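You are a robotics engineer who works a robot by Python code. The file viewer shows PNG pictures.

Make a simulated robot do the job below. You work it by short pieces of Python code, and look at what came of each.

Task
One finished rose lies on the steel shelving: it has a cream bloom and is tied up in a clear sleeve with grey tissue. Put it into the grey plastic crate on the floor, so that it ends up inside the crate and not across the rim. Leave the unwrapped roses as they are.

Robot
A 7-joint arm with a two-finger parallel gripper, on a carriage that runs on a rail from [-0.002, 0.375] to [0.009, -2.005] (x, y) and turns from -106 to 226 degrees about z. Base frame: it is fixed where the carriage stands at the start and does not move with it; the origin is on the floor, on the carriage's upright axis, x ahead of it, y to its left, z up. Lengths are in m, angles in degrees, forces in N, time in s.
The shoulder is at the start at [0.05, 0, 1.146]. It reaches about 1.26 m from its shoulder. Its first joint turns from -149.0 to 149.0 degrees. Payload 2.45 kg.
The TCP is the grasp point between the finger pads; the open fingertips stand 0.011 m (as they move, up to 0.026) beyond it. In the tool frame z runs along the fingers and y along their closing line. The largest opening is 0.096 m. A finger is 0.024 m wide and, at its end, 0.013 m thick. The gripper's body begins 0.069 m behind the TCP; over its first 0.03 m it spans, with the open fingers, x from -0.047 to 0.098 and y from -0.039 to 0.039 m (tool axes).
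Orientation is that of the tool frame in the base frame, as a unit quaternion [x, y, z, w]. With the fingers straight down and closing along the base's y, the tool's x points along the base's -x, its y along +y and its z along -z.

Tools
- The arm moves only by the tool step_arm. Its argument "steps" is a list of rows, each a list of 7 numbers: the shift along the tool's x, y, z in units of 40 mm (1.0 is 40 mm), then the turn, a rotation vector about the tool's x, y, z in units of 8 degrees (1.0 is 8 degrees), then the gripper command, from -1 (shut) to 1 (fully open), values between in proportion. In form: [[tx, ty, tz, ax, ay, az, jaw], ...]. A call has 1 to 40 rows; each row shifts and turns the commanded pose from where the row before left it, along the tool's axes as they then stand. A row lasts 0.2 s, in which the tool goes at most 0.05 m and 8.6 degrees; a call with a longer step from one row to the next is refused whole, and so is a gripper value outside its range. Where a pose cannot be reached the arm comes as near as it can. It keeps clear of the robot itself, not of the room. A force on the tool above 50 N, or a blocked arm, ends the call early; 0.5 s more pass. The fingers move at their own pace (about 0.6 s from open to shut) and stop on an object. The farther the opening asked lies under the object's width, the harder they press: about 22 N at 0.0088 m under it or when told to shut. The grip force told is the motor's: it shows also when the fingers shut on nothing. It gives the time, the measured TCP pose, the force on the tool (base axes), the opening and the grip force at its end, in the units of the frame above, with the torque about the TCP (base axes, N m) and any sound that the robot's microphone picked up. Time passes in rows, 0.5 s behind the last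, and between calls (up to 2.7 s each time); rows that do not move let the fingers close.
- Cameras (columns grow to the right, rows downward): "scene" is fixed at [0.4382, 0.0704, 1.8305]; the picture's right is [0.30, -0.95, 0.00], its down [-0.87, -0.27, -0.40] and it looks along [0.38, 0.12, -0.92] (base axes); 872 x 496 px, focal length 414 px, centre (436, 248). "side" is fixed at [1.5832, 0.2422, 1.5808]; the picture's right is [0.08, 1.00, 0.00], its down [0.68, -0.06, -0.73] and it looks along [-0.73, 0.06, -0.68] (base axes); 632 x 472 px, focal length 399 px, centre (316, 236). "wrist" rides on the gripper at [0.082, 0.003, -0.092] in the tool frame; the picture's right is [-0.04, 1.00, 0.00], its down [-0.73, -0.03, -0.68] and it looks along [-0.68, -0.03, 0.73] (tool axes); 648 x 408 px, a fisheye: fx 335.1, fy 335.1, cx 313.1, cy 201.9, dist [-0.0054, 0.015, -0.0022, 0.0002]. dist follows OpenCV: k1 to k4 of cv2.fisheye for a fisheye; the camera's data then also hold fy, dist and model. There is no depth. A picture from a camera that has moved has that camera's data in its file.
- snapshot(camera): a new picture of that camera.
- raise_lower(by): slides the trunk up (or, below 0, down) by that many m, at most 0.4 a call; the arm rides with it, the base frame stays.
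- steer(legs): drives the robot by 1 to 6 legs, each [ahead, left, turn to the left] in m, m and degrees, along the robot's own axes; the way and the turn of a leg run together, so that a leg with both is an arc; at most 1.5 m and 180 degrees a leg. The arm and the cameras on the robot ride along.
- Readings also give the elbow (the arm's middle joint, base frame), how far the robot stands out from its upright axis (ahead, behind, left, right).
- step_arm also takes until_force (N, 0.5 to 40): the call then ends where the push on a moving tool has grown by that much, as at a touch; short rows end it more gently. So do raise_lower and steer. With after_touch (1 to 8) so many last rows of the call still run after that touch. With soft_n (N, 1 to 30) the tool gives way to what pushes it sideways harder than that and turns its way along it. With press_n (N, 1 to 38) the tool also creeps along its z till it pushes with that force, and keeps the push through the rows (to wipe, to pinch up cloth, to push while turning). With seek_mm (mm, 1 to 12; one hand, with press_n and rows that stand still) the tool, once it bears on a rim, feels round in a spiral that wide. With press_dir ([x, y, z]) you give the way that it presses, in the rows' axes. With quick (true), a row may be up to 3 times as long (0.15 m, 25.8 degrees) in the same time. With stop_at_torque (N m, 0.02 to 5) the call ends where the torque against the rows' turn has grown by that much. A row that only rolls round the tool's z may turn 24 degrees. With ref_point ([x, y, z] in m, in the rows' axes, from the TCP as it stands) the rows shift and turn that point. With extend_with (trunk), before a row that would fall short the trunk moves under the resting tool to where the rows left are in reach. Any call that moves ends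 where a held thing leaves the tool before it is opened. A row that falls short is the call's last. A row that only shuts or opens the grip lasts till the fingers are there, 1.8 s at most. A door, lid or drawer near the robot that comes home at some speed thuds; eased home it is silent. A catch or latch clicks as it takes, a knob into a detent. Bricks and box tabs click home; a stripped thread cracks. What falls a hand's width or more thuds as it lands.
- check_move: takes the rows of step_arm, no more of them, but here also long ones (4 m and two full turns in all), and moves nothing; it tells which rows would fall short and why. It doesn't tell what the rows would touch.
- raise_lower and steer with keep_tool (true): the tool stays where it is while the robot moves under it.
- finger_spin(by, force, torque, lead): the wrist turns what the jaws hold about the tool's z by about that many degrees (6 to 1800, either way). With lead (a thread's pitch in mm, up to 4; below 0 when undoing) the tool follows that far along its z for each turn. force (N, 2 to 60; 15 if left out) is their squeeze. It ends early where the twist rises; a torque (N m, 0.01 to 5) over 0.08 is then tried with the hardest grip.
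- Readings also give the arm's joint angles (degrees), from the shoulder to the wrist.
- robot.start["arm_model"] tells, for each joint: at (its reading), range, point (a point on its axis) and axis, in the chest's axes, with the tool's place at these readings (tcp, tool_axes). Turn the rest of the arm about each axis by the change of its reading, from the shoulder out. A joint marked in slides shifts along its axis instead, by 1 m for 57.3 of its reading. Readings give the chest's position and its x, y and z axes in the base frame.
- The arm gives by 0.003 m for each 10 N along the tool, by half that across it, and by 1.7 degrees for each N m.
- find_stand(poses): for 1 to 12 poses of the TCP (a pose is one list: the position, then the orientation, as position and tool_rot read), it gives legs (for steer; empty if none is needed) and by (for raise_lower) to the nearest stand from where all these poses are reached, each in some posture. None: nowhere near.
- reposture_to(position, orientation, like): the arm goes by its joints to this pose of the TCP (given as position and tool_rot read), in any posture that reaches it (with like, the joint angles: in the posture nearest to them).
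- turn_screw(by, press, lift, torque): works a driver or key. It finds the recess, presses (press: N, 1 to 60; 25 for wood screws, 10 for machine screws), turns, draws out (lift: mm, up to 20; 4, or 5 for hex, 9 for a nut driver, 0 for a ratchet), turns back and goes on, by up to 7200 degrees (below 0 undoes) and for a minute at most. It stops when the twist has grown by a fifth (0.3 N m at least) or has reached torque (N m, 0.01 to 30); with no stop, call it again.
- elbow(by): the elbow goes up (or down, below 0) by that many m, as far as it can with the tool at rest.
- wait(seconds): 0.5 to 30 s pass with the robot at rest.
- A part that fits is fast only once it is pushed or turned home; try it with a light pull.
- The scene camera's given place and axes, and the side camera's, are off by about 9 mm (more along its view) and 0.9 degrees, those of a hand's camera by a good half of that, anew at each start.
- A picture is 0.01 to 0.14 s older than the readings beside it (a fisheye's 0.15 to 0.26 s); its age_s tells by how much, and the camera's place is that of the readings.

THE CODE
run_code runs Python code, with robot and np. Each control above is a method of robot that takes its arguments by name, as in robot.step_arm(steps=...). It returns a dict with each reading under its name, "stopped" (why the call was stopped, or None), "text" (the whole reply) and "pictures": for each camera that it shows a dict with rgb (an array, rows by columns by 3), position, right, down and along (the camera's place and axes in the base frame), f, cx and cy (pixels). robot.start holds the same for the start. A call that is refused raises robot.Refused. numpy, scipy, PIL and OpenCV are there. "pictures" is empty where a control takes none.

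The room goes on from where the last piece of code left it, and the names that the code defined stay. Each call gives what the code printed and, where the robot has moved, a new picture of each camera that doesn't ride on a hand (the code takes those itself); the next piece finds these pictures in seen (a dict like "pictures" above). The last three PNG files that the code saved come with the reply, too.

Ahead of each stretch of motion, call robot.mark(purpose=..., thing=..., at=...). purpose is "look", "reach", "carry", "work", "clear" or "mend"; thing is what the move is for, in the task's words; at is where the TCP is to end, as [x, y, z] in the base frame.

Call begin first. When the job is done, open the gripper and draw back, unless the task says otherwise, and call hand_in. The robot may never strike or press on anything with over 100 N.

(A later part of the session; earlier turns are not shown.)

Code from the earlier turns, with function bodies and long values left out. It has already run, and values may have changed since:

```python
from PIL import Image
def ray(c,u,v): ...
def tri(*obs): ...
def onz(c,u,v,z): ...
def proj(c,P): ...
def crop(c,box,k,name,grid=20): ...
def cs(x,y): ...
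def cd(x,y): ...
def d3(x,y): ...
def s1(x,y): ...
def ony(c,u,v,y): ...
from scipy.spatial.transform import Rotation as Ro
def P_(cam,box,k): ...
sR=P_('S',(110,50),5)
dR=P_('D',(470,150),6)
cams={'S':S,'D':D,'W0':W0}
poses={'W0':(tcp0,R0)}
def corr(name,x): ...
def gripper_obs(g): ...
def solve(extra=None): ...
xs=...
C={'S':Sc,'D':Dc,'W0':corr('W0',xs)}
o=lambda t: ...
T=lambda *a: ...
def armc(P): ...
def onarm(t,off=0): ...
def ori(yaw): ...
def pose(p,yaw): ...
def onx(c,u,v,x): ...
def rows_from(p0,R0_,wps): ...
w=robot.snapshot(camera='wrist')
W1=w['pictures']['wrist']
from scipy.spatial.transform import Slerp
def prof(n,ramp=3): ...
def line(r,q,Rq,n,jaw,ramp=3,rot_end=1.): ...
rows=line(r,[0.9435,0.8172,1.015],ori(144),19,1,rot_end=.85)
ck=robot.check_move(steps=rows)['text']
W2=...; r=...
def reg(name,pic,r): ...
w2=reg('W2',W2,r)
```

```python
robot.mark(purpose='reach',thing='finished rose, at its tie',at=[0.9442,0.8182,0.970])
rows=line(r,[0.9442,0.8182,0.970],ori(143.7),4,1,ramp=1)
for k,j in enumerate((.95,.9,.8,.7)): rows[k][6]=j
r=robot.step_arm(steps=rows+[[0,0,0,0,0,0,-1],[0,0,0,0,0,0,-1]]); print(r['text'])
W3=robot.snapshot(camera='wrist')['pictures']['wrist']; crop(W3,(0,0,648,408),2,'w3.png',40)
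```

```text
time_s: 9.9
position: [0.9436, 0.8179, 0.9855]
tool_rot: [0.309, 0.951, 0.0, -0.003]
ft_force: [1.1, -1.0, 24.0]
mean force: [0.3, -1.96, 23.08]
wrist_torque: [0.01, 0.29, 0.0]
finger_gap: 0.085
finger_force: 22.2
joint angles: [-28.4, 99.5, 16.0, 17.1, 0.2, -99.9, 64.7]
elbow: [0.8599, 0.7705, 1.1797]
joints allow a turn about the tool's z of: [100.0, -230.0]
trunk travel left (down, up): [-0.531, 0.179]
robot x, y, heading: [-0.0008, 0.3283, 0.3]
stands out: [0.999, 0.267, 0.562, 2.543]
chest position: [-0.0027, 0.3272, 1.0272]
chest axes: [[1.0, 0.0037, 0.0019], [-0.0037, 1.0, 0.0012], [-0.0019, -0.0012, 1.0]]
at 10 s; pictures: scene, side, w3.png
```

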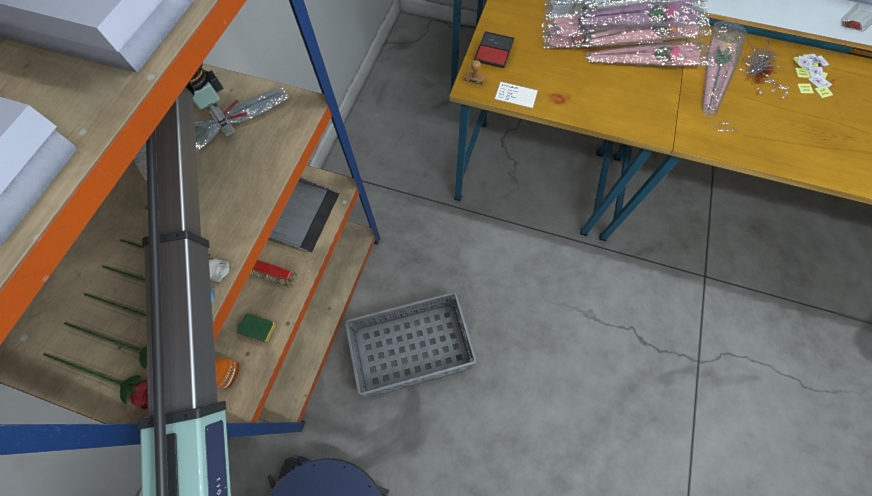

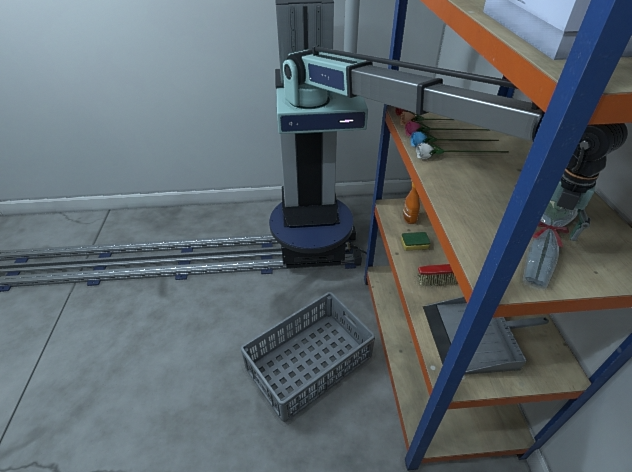

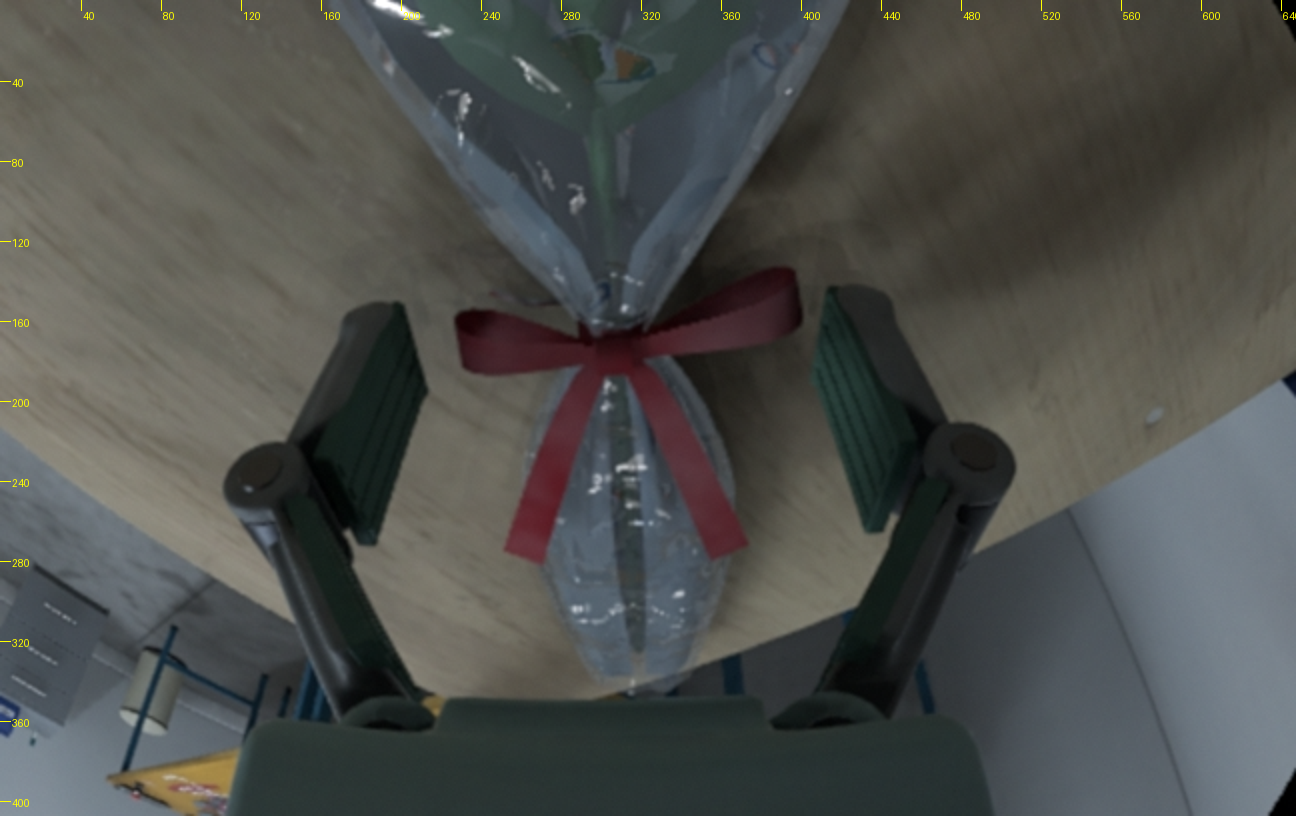

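```python
w3=reg('W3',W3,r); r3=r
S3=seen['scene'];D3=seen['side']
crop(S3,(150,50,310,180),7,'c1.png');crop(D3,(480,120,632,300),6,'c2.png');crop(W3,(150,60,470,350),4,'c3.png')
print('spot',T(w3(1153,415),sR(532,125)),T(w3(1153,415),w2(1128,361)), onz(*o(w3(1153,415)),.939))
for z in (.955,.962,.969): print(z,'knot',onz(*o(w3(616,352)),z),'stem',onz(*o(w3(600,130)),z),onz(*o(w3(638,652)),z))
print('ribbon ends',onz(*o(w3(728,551)),.974),onz(*o(w3(524,556)),.974))
Rt=poses['W3'][1];pt=poses['W3'][0]
def tool_onx(t,x):
    o_,d=ray(*o(t));o_=Rt.T@(o_-pt);d=Rt.T@d;return (o_+d*(x-o_[0])/d[0]).round(4)
print('tips',tool_onx(w3(402,304),.0117),tool_onx(w3(428,392),-.0117),tool_onx(w3(828,288),.0117),tool_onx(w3(812,372),-.0117))
print('loops',[ (Rt.T@(onz(*o(t),.968)-pt)).round(4) for t in (w3(457,340),w3(800,295))])
```

```text
spot (array([1.0945, 0.9334, 0.9448]), [0.0006, 0.0006]) (array([1.0817, 0.9326, 0.9534]), [0.0027, 0.0027]) [1.1046 0.9368 0.939 ]
0.955 knot [0.9566 0.8084 0.955 ] stem [0.9132 0.8396 0.955 ] [1.079  0.7201 0.955 ]
0.962 knot [0.9524 0.8119 0.962 ] stem [0.9115 0.8413 0.962 ] [1.0679 0.7286 0.962 ]
0.969 knot [0.9482 0.8154 0.969 ] stem [0.9098 0.8431 0.969 ] [1.0567 0.7372 0.969 ]
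ribbon ends [1.0161 0.7991 0.974 ] [0.9837 0.7544 0.974 ]
tips [ 0.0117 -0.0399  0.0129] [-0.0117 -0.0402  0.0135] [0.0117 0.0418 0.0127] [-0.0117  0.0424  0.0158]
loops [array([-0.0012, -0.0321,  0.0176]), array([0.0069, 0.0378, 0.0175])]
at 10 s; pictures: c1.png, c2.png, c3.png
```

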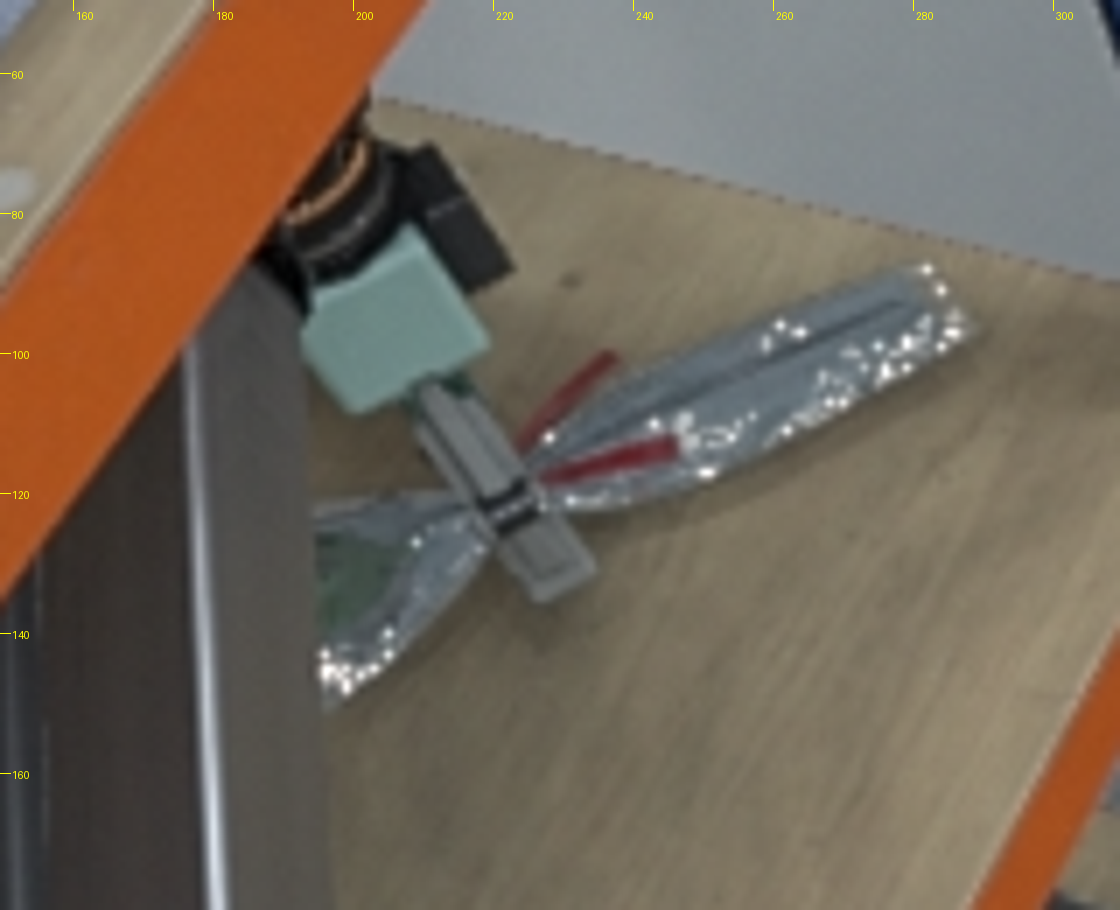

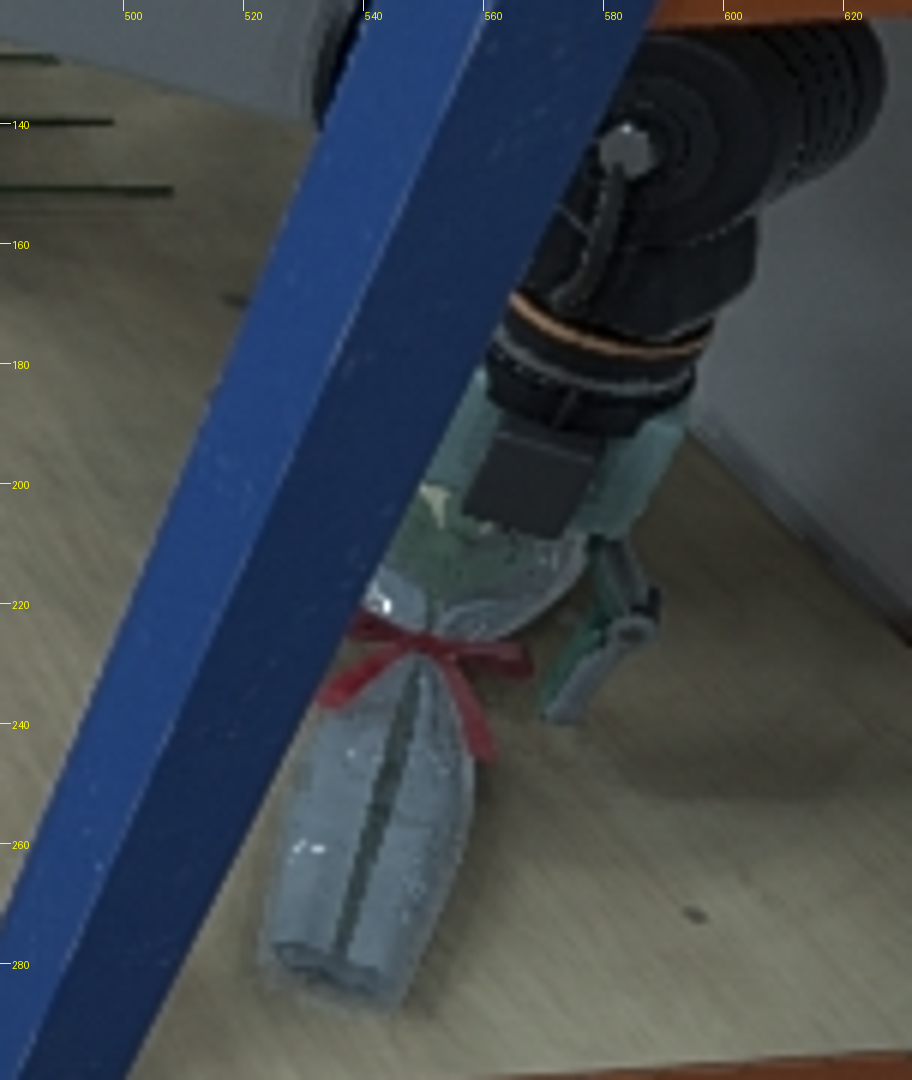

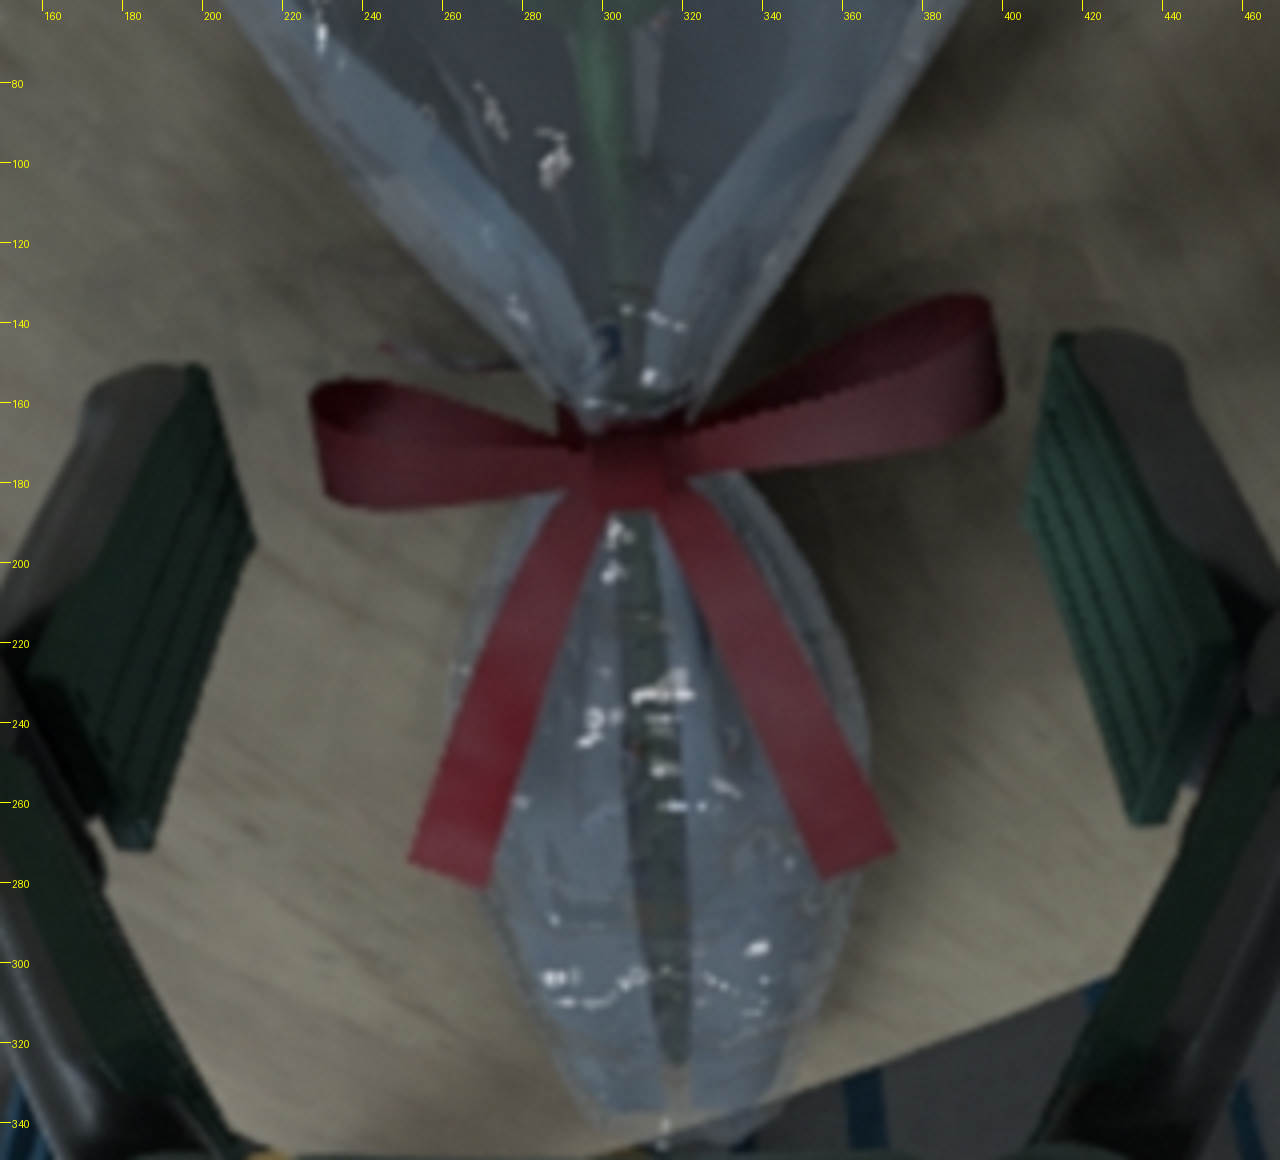

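```python
robot.mark(purpose='mend',thing='finished rose: deeper grip at its tie',at=[0.950,0.814,0.965])
r=robot.step_arm(steps=[[0,0,0,0,0,0,1]]); print(r['text'])
W4=robot.snapshot(camera='wrist')['pictures']['wrist']; crop(W4,(0,0,648,408),2,'w4.png',40)
```

```text
time_s: 12.2
position: [0.9457, 0.8197, 0.9867]
tool_rot: [0.309, 0.951, -0.001, -0.003]
ft_force: [0.4, -0.9, 0.0]
mean force: [0.7, -1.02, 5.28]
wrist_torque: [0.02, 0.03, -0.02]
finger_gap: 0.0955
finger_force: 0.1
joint angles: [-28.4, 99.7, 16.1, 17.0, 0.2, -100.1, 64.7]
elbow: [0.8631, 0.7696, 1.1879]
joints allow a turn about the tool's z of: [100.0, -230.0]
trunk travel left (down, up): [-0.533, 0.177]
robot x, y, heading: [0.0014, 0.3266, 0.1]
stands out: [1.001, 0.267, 0.562, 2.543]
chest position: [-0.001, 0.3297, 1.028]
chest axes: [[1.0, 0.0039, -0.0001], [-0.0039, 1.0, -0.0001], [0.0001, 0.0001, 1.0]]
at 12 s; pictures: scene, side, w4.png
```

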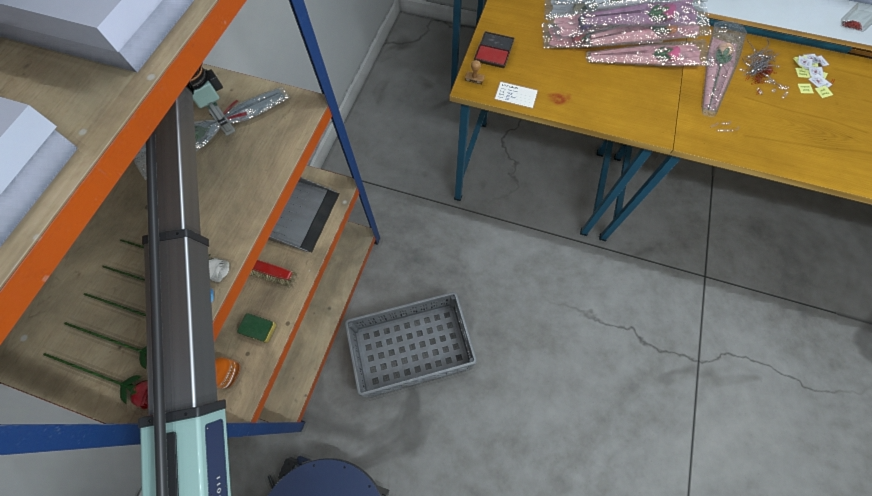

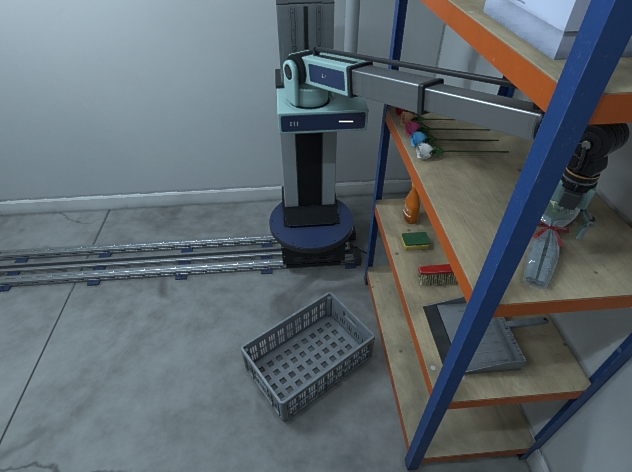

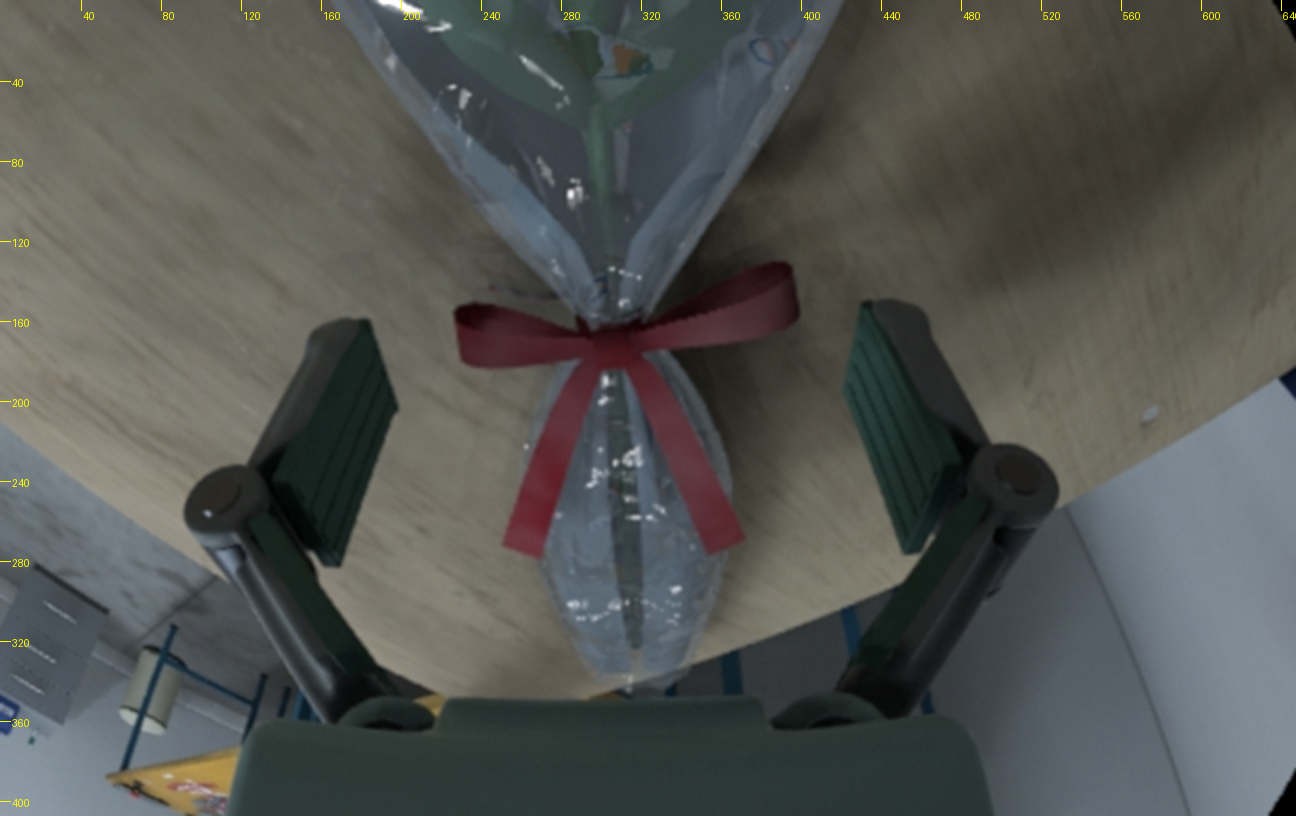

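```python
robot.mark(purpose='mend',thing='finished rose: deeper grip at its tie',at=[0.955,0.8125,0.969])
rows=[[dx/.04,0,dz/.04,0,0,0,1] for dx,dz in((-.007,.002),(-.004,.006),(-.001,.006),(0,.004))]
r=robot.step_arm(steps=rows,until_force=4); print(r['text'])
if not r['stopped'] and abs(r['ft_force'][2])<3:
    r=robot.step_arm(steps=[[0,0,0,0,0,0,-1]]); print(r['text'])
W5=robot.snapshot(camera='wrist')['pictures']['wrist']; crop(W5,(0,0,648,408),2,'w5.png',40)
```

```text
time_s: 13.9
position: [0.9545, 0.8122, 0.9595]
tool_rot: [0.31, 0.951, 0.0, 0.0]
ft_force: [0.5, 0.7, 0.8]
wrist_torque: [-0.03, 0.05, -0.01]
finger_gap: 0.0955
finger_force: 0.1
joint angles: [-27.8, 98.2, 16.1, 17.0, 0.0, -98.2, 64.1]
elbow: [0.8697, 0.7654, 1.1611]
joints allow a turn about the tool's z of: [100.0, -230.0]
trunk travel left (down, up): [-0.533, 0.177]
robot x, y, heading: [0.0014, 0.3265, 0.1]
stands out: [1.008, 0.267, 0.556, 2.543]
chest position: [-0.0012, 0.3296, 1.0281]
chest axes: [[1.0, 0.0038, 0.0001], [-0.0038, 1.0, 0.0], [-0.0001, 0.0, 1.0]]
stopped in row 4: the force on the tool changed by as much as was asked; the commanded pose now lies on the row's line, as far along as the tool got
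at 14 s; pictures: scene, side, w5.png
```

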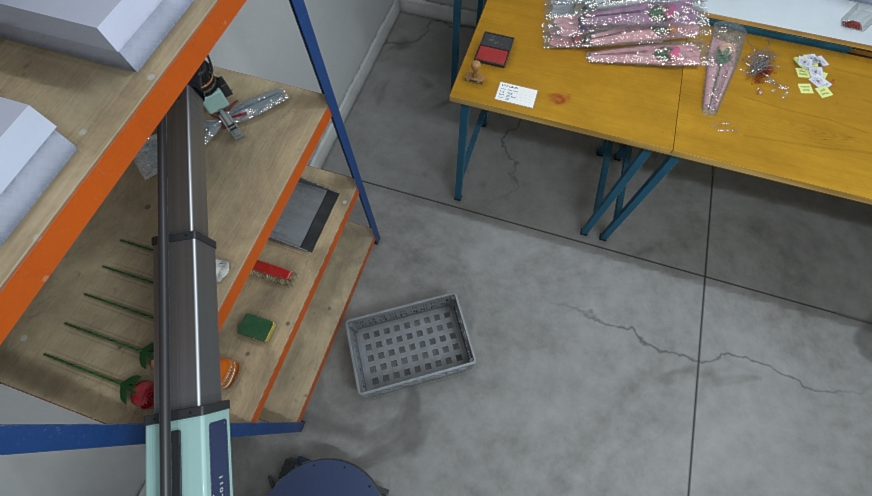

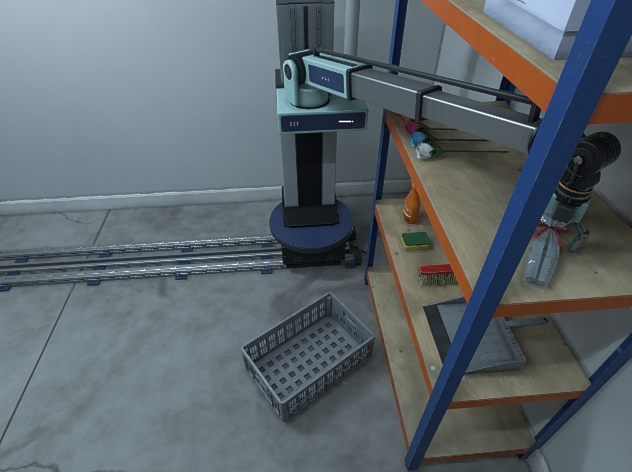

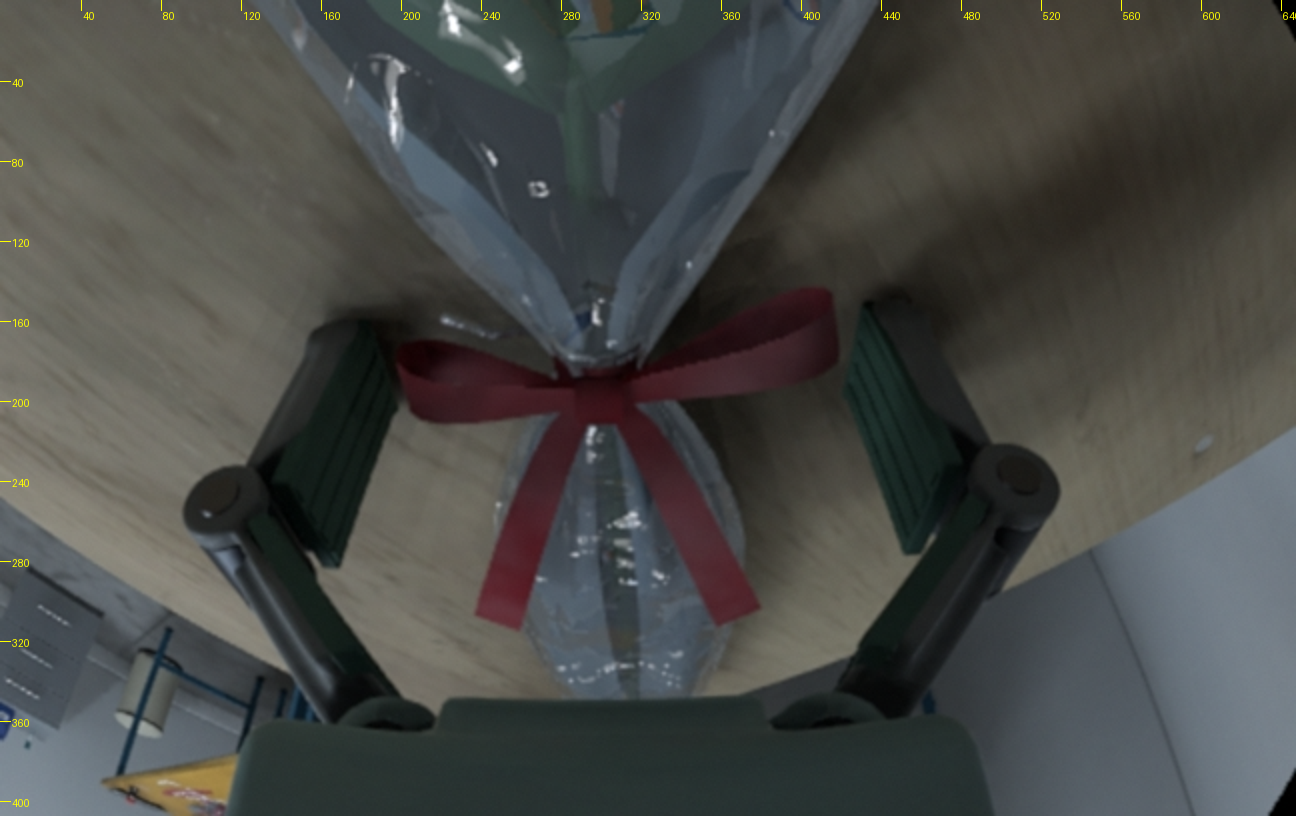

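```python
robot.mark(purpose='reach',thing='finished rose, at its tie',at=[0.9545,0.8122,0.9655])
r=robot.step_arm(steps=[[0,0,-.006/.04,0,0,0,.9],[0,0,0,0,0,0,-1]]); print(r['text'])
W6=robot.snapshot(camera='wrist')['pictures']['wrist']; crop(W6,(0,0,648,408),2,'w6.png',40)
```

```text
time_s: 15.0
position: [0.9553, 0.8107, 0.9644]
tool_rot: [0.31, 0.951, 0.0, 0.0]
ft_force: [1.2, -0.9, 2.0]
wrist_torque: [0.0, 0.03, 0.02]
finger_gap: 0.082
finger_force: 21.9
joint angles: [-27.8, 98.5, 16.1, 17.0, 0.0, -98.5, 64.0]
elbow: [0.8684, 0.7657, 1.1672]
joints allow a turn about the tool's z of: [100.0, -230.0]
trunk travel left (down, up): [-0.533, 0.177]
robot x, y, heading: [0.0014, 0.3265, 0.1]
stands out: [1.008, 0.267, 0.555, 2.543]
chest position: [-0.0013, 0.3296, 1.0281]
chest axes: [[1.0, 0.0038, 0.0002], [-0.0038, 1.0, 0.0001], [-0.0002, -0.0001, 1.0]]
at 15 s; pictures: scene, side, w6.png
```

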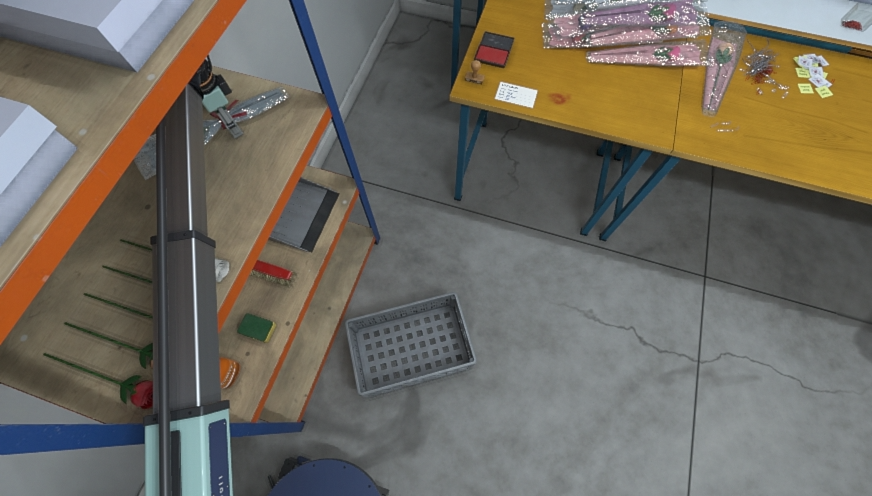

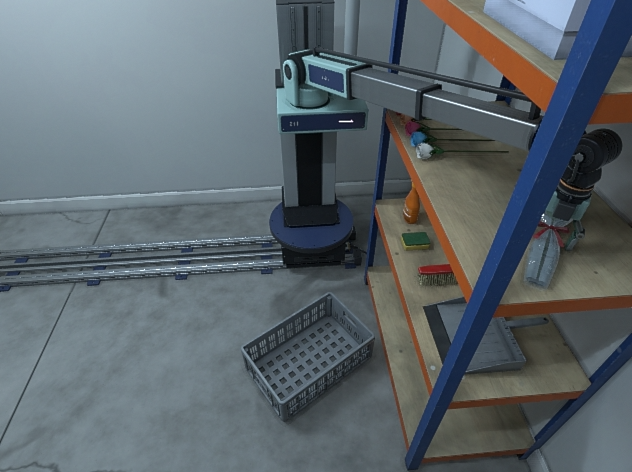

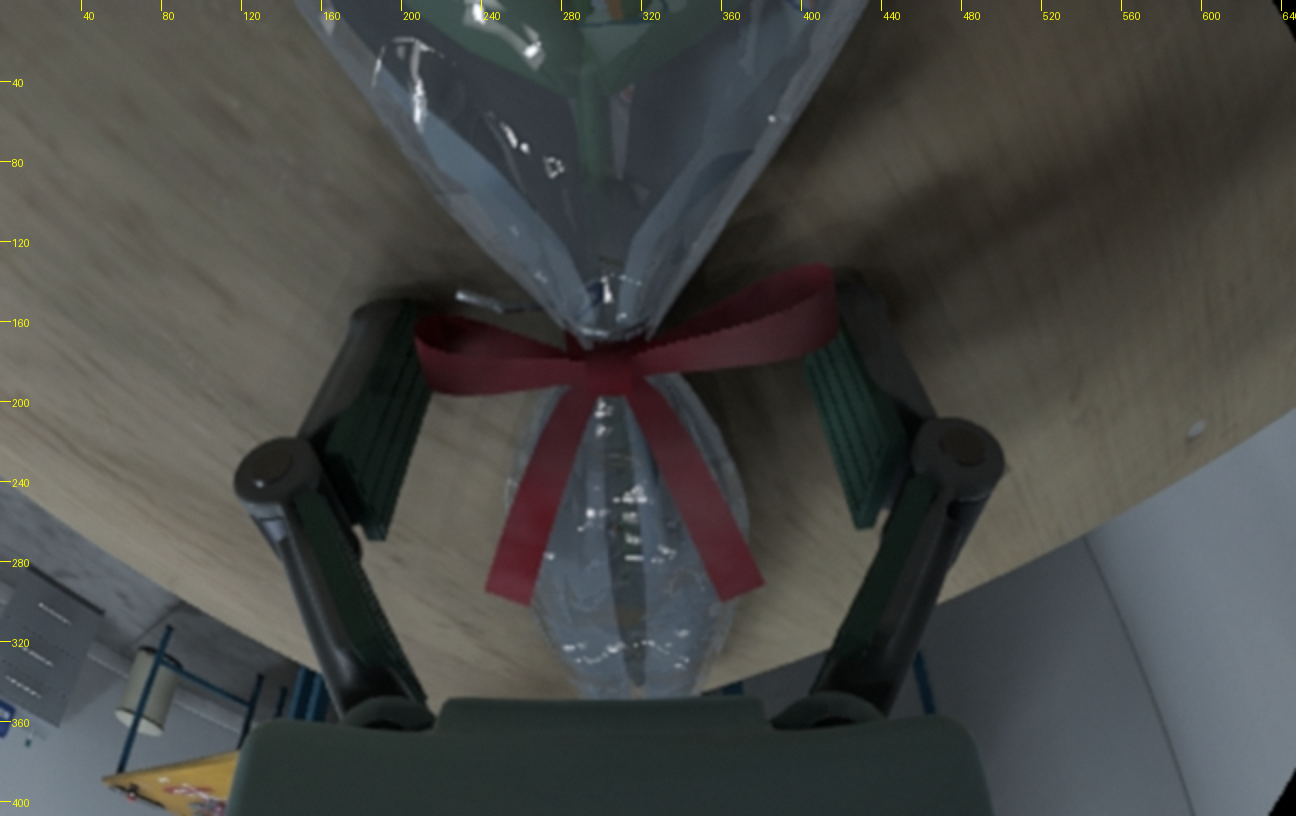

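```python
robot.mark(purpose='carry',thing='finished rose to the grey crate',at=[0.697,0.243,0.035])
p0=np.array(r['position']);Ra=Ro.from_quat(r['tool_rot'])
wp=[(p0+d,ori(y),-1) for d,y in(((0,0,.008),143.8),((-.002,-.001,.022),143.8),((-.010,-.005,.037),143.5),((-.024,-.014,.046),143),((-.036,-.024,.049),142.5))]
r=robot.step_arm(steps=rows_from(p0,Ra,wp)); print(r['text'])
W7=robot.snapshot(camera='wrist')['pictures']['wrist']; crop(W7,(0,0,648,408),2,'w7.png',40)
crop(robot.snapshot(camera='side')['pictures']['side'],(460,110,632,310),5,'c2.png')
```

```text
time_s: 16.5
position: [0.9189, 0.7883, 1.0116]
tool_rot: [0.323, 0.946, 0.0, 0.002]
ft_force: [0.0, -0.2, 0.2]
wrist_torque: [-0.02, 0.0, 0.02]
finger_gap: 0.082
finger_force: 22.1
joint angles: [-27.6, 101.5, 15.1, 16.0, -0.1, -101.4, 65.4]
elbow: [0.8318, 0.7428, 1.207]
joints allow a turn about the tool's z of: [100.0, -230.0]
trunk travel left (down, up): [-0.533, 0.177]
robot x, y, heading: [0.0014, 0.3265, 0.1]
stands out: [0.972, 0.267, 0.535, 2.543]
chest position: [-0.0011, 0.3297, 1.0281]
chest axes: [[1.0, 0.0038, 0.0], [-0.0038, 1.0, 0.0], [0.0, 0.0, 1.0]]
at 17 s; pictures: scene, side, w7.png, c2.png
```

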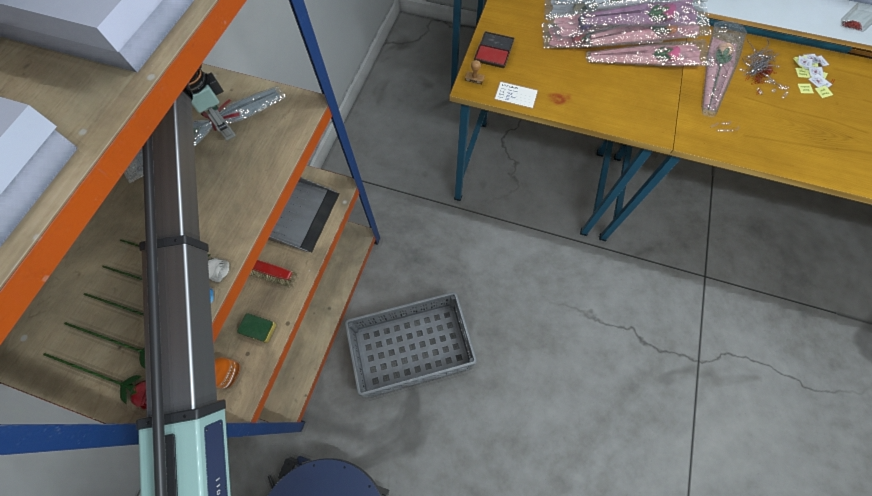

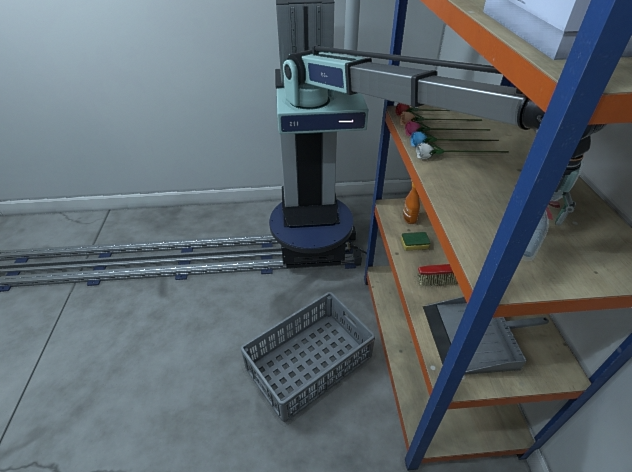

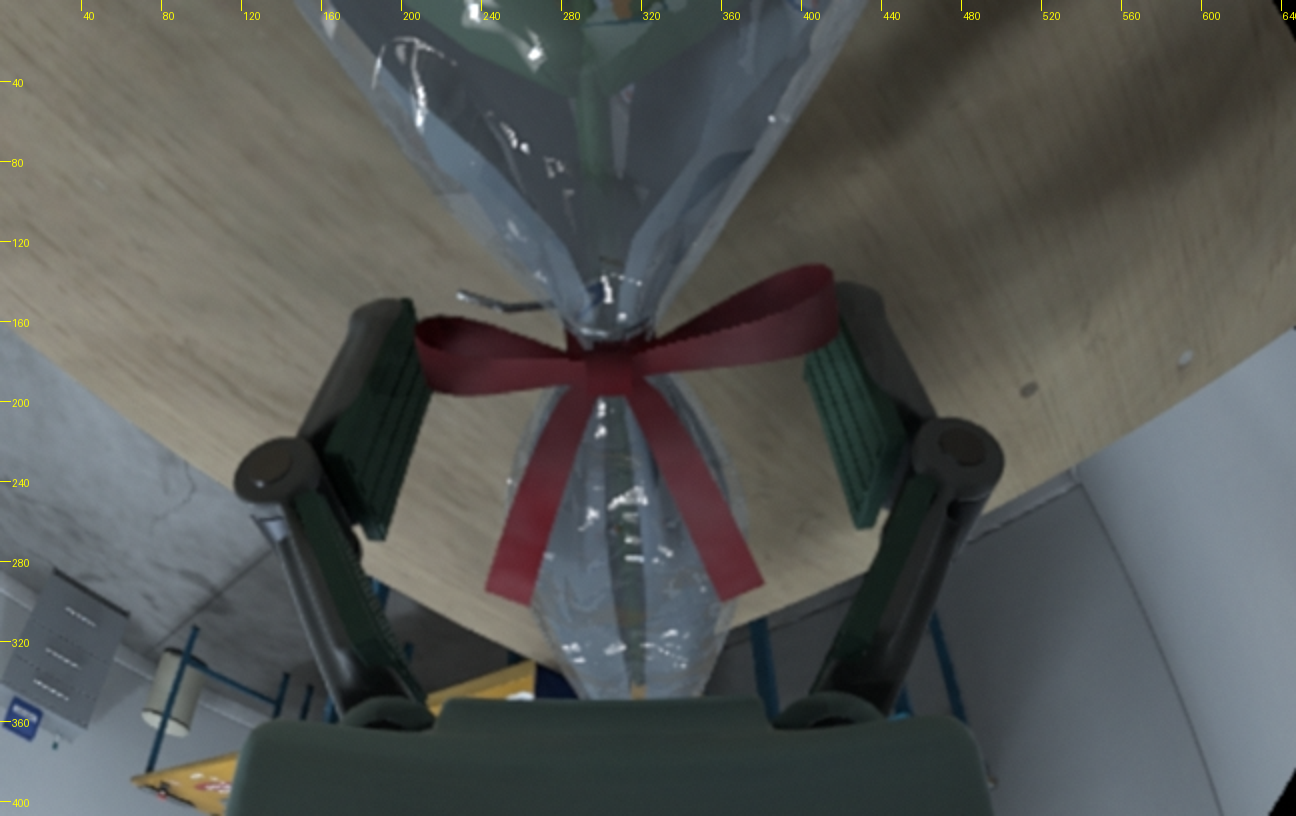

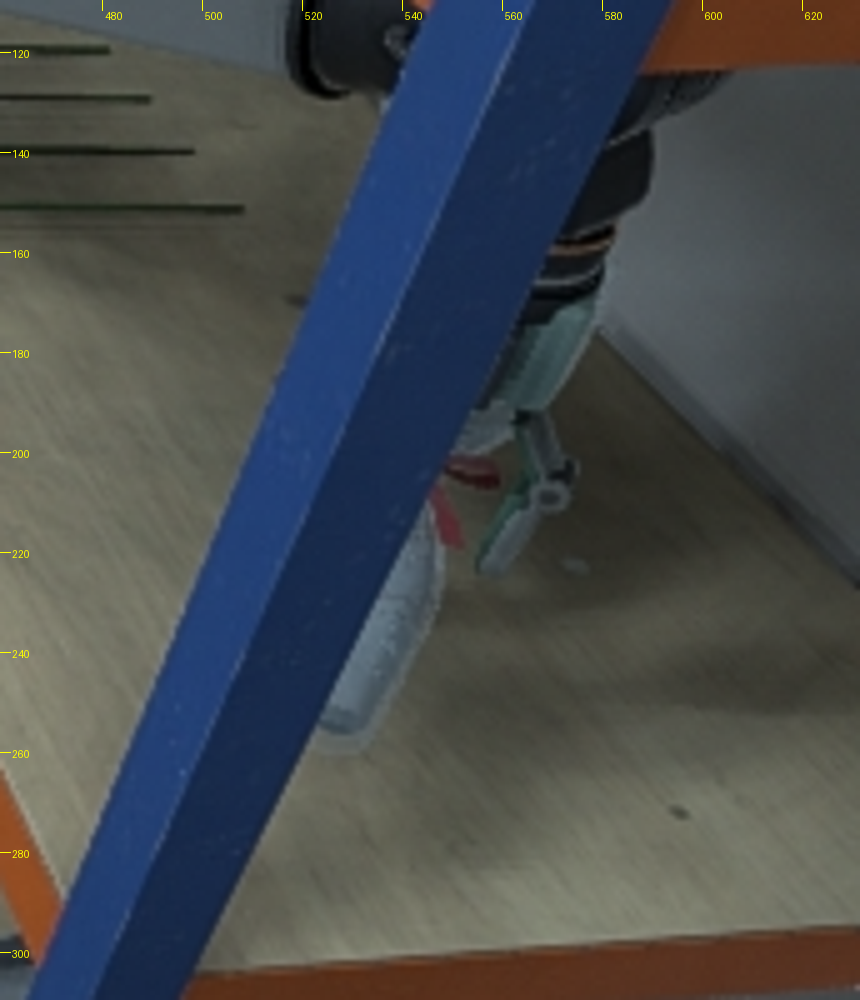

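```python
from scipy.interpolate import CubicSpline, PchipInterpolator
p0=np.array(r['position']);Ra=Ro.from_quat(r['tool_rot'])
K=np.array([[*p0,142.3],[.897,.72,1.014,138],[.89,.58,1.014,129],[.882,.44,1.014,124],[.85,.335,1.005,123],[.77,.27,.94,123],[.712,.246,.80,123],[.698,.2413,.6,123],[.698,.2413,.23,123]])
u=np.r_[0,np.cumsum(np.linalg.norm(np.diff(K[:,:3],axis=0),axis=1))]
f=PchipInterpolator(u,K); uu=np.linspace(0,u[-1],800); Q=f(uu); L=np.r_[0,np.cumsum(np.linalg.norm(np.diff(Q[:,:3],axis=0),axis=1))]
Pn=f(np.interp(prof(37,3)*L[-1],L,uu))
for q in Pn[:20]:
    cn=q[:3]+ori(q[3]).apply([[.236,.065,0],[.236,-.065,0],[-.172,.025,0],[-.172,-.025,0]])
    print(q.round(3),'xmin %.3f xmax %.3f ymax %.3f'%(cn[:,0].min(),cn[:,0].max(),cn[:,1].max()))
rows=rows_from(p0,Ra,[(q[:3],ori(q[3]),-1) for q in Pn])
ck=robot.check_move(steps=rows+[[0,0,.2/.04,0,0,0,-1]])['text']; print(ck,max(np.linalg.norm(x[:3])*.04 for x in rows))
if ck.startswith('every'):
    r=robot.step_arm(steps=rows); print(r['text'])
    W8=robot.snapshot(camera='wrist')['pictures']['wrist']; crop(W8,(0,0,648,408),2,'w8.png',40)
    S8=robot.snapshot(camera='scene')['pictures']['scene'];D8=robot.snapshot(camera='side')['pictures']['side']
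    crop(S8,(330,275,490,410),7,'c1.png'); crop(D8,(230,260,390,430),7,'c2.png')
```

```text
[  0.915   0.779   1.012 141.744] xmin 0.690 xmax 1.066 ymax 0.977
[  0.908   0.762   1.013 140.623] xmin 0.684 xmax 1.057 ymax 0.961
[  0.899   0.734   1.014 138.882] xmin 0.679 xmax 1.045 ymax 0.938
[  0.895   0.696   1.014 136.373] xmin 0.679 xmax 1.037 ymax 0.905
[  0.893   0.657   1.014 133.672] xmin 0.683 xmax 1.030 ymax 0.873
[  0.892   0.618   1.014 131.099] xmin 0.688 xmax 1.024 ymax 0.839
[  0.89    0.58    1.014 128.988] xmin 0.691 xmax 1.018 ymax 0.804
[  0.888   0.541   1.014 127.245] xmin 0.694 xmax 1.012 ymax 0.768
[  0.886   0.503   1.014 125.68 ] xmin 0.696 xmax 1.007 ymax 0.732
[  0.884   0.464   1.014 124.476] xmin 0.697 xmax 1.002 ymax 0.695
[  0.88    0.426   1.014 123.799] xmin 0.695 xmax 0.997 ymax 0.658
[  0.871   0.388   1.012 123.35 ] xmin 0.687 xmax 0.987 ymax 0.621
[  0.858   0.352   1.008 123.052] xmin 0.675 xmax 0.973 ymax 0.585
[  0.839   0.32    0.999 123.   ] xmin 0.656 xmax 0.953 ymax 0.553
[  0.813   0.297   0.982 123.   ] xmin 0.630 xmax 0.928 ymax 0.531
[  0.787   0.28    0.959 123.   ] xmin 0.604 xmax 0.902 ymax 0.513
[  0.764   0.267   0.931 123.   ] xmin 0.581 xmax 0.879 ymax 0.500
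[  0.745   0.259   0.899 123.   ] xmin 0.562 xmax 0.860 ymax 0.492
[  0.729   0.252   0.864 123.   ] xmin 0.546 xmax 0.844 ymax 0.486
[  0.717   0.248   0.828 123.   ] xmin 0.534 xmax 0.832 ymax 0.481
every row is in reach 0.03864030848329547
time_s: 24.5
position: [0.697, 0.2435, 0.2307]
tool_rot: [0.474, 0.881, 0.001, -0.002]
ft_force: [0.0, -0.1, 0.2]
wrist_torque: [-0.02, -0.03, 0.01]
finger_gap: 0.082
finger_force: 21.3
joint angles: [7.8, 48.5, 11.6, 12.2, 0.3, -48.7, 48.8]
elbow: [0.6253, 0.2512, 0.5161]
joints allow a turn about the tool's z of: [120.0, -220.0]
trunk travel left (down, up): [-0.533, 0.177]
robot x, y, heading: [0.0014, 0.3265, 0.1]
stands out: [0.754, 0.267, 0.332, 2.543]
chest position: [-0.0011, 0.3296, 1.0281]
chest axes: [[1.0, 0.0038, 0.0], [-0.0038, 1.0, 0.0], [0.0, 0.0, 1.0]]
at 24 s; pictures: scene, side, w8.png, c1.png, c2.png
```

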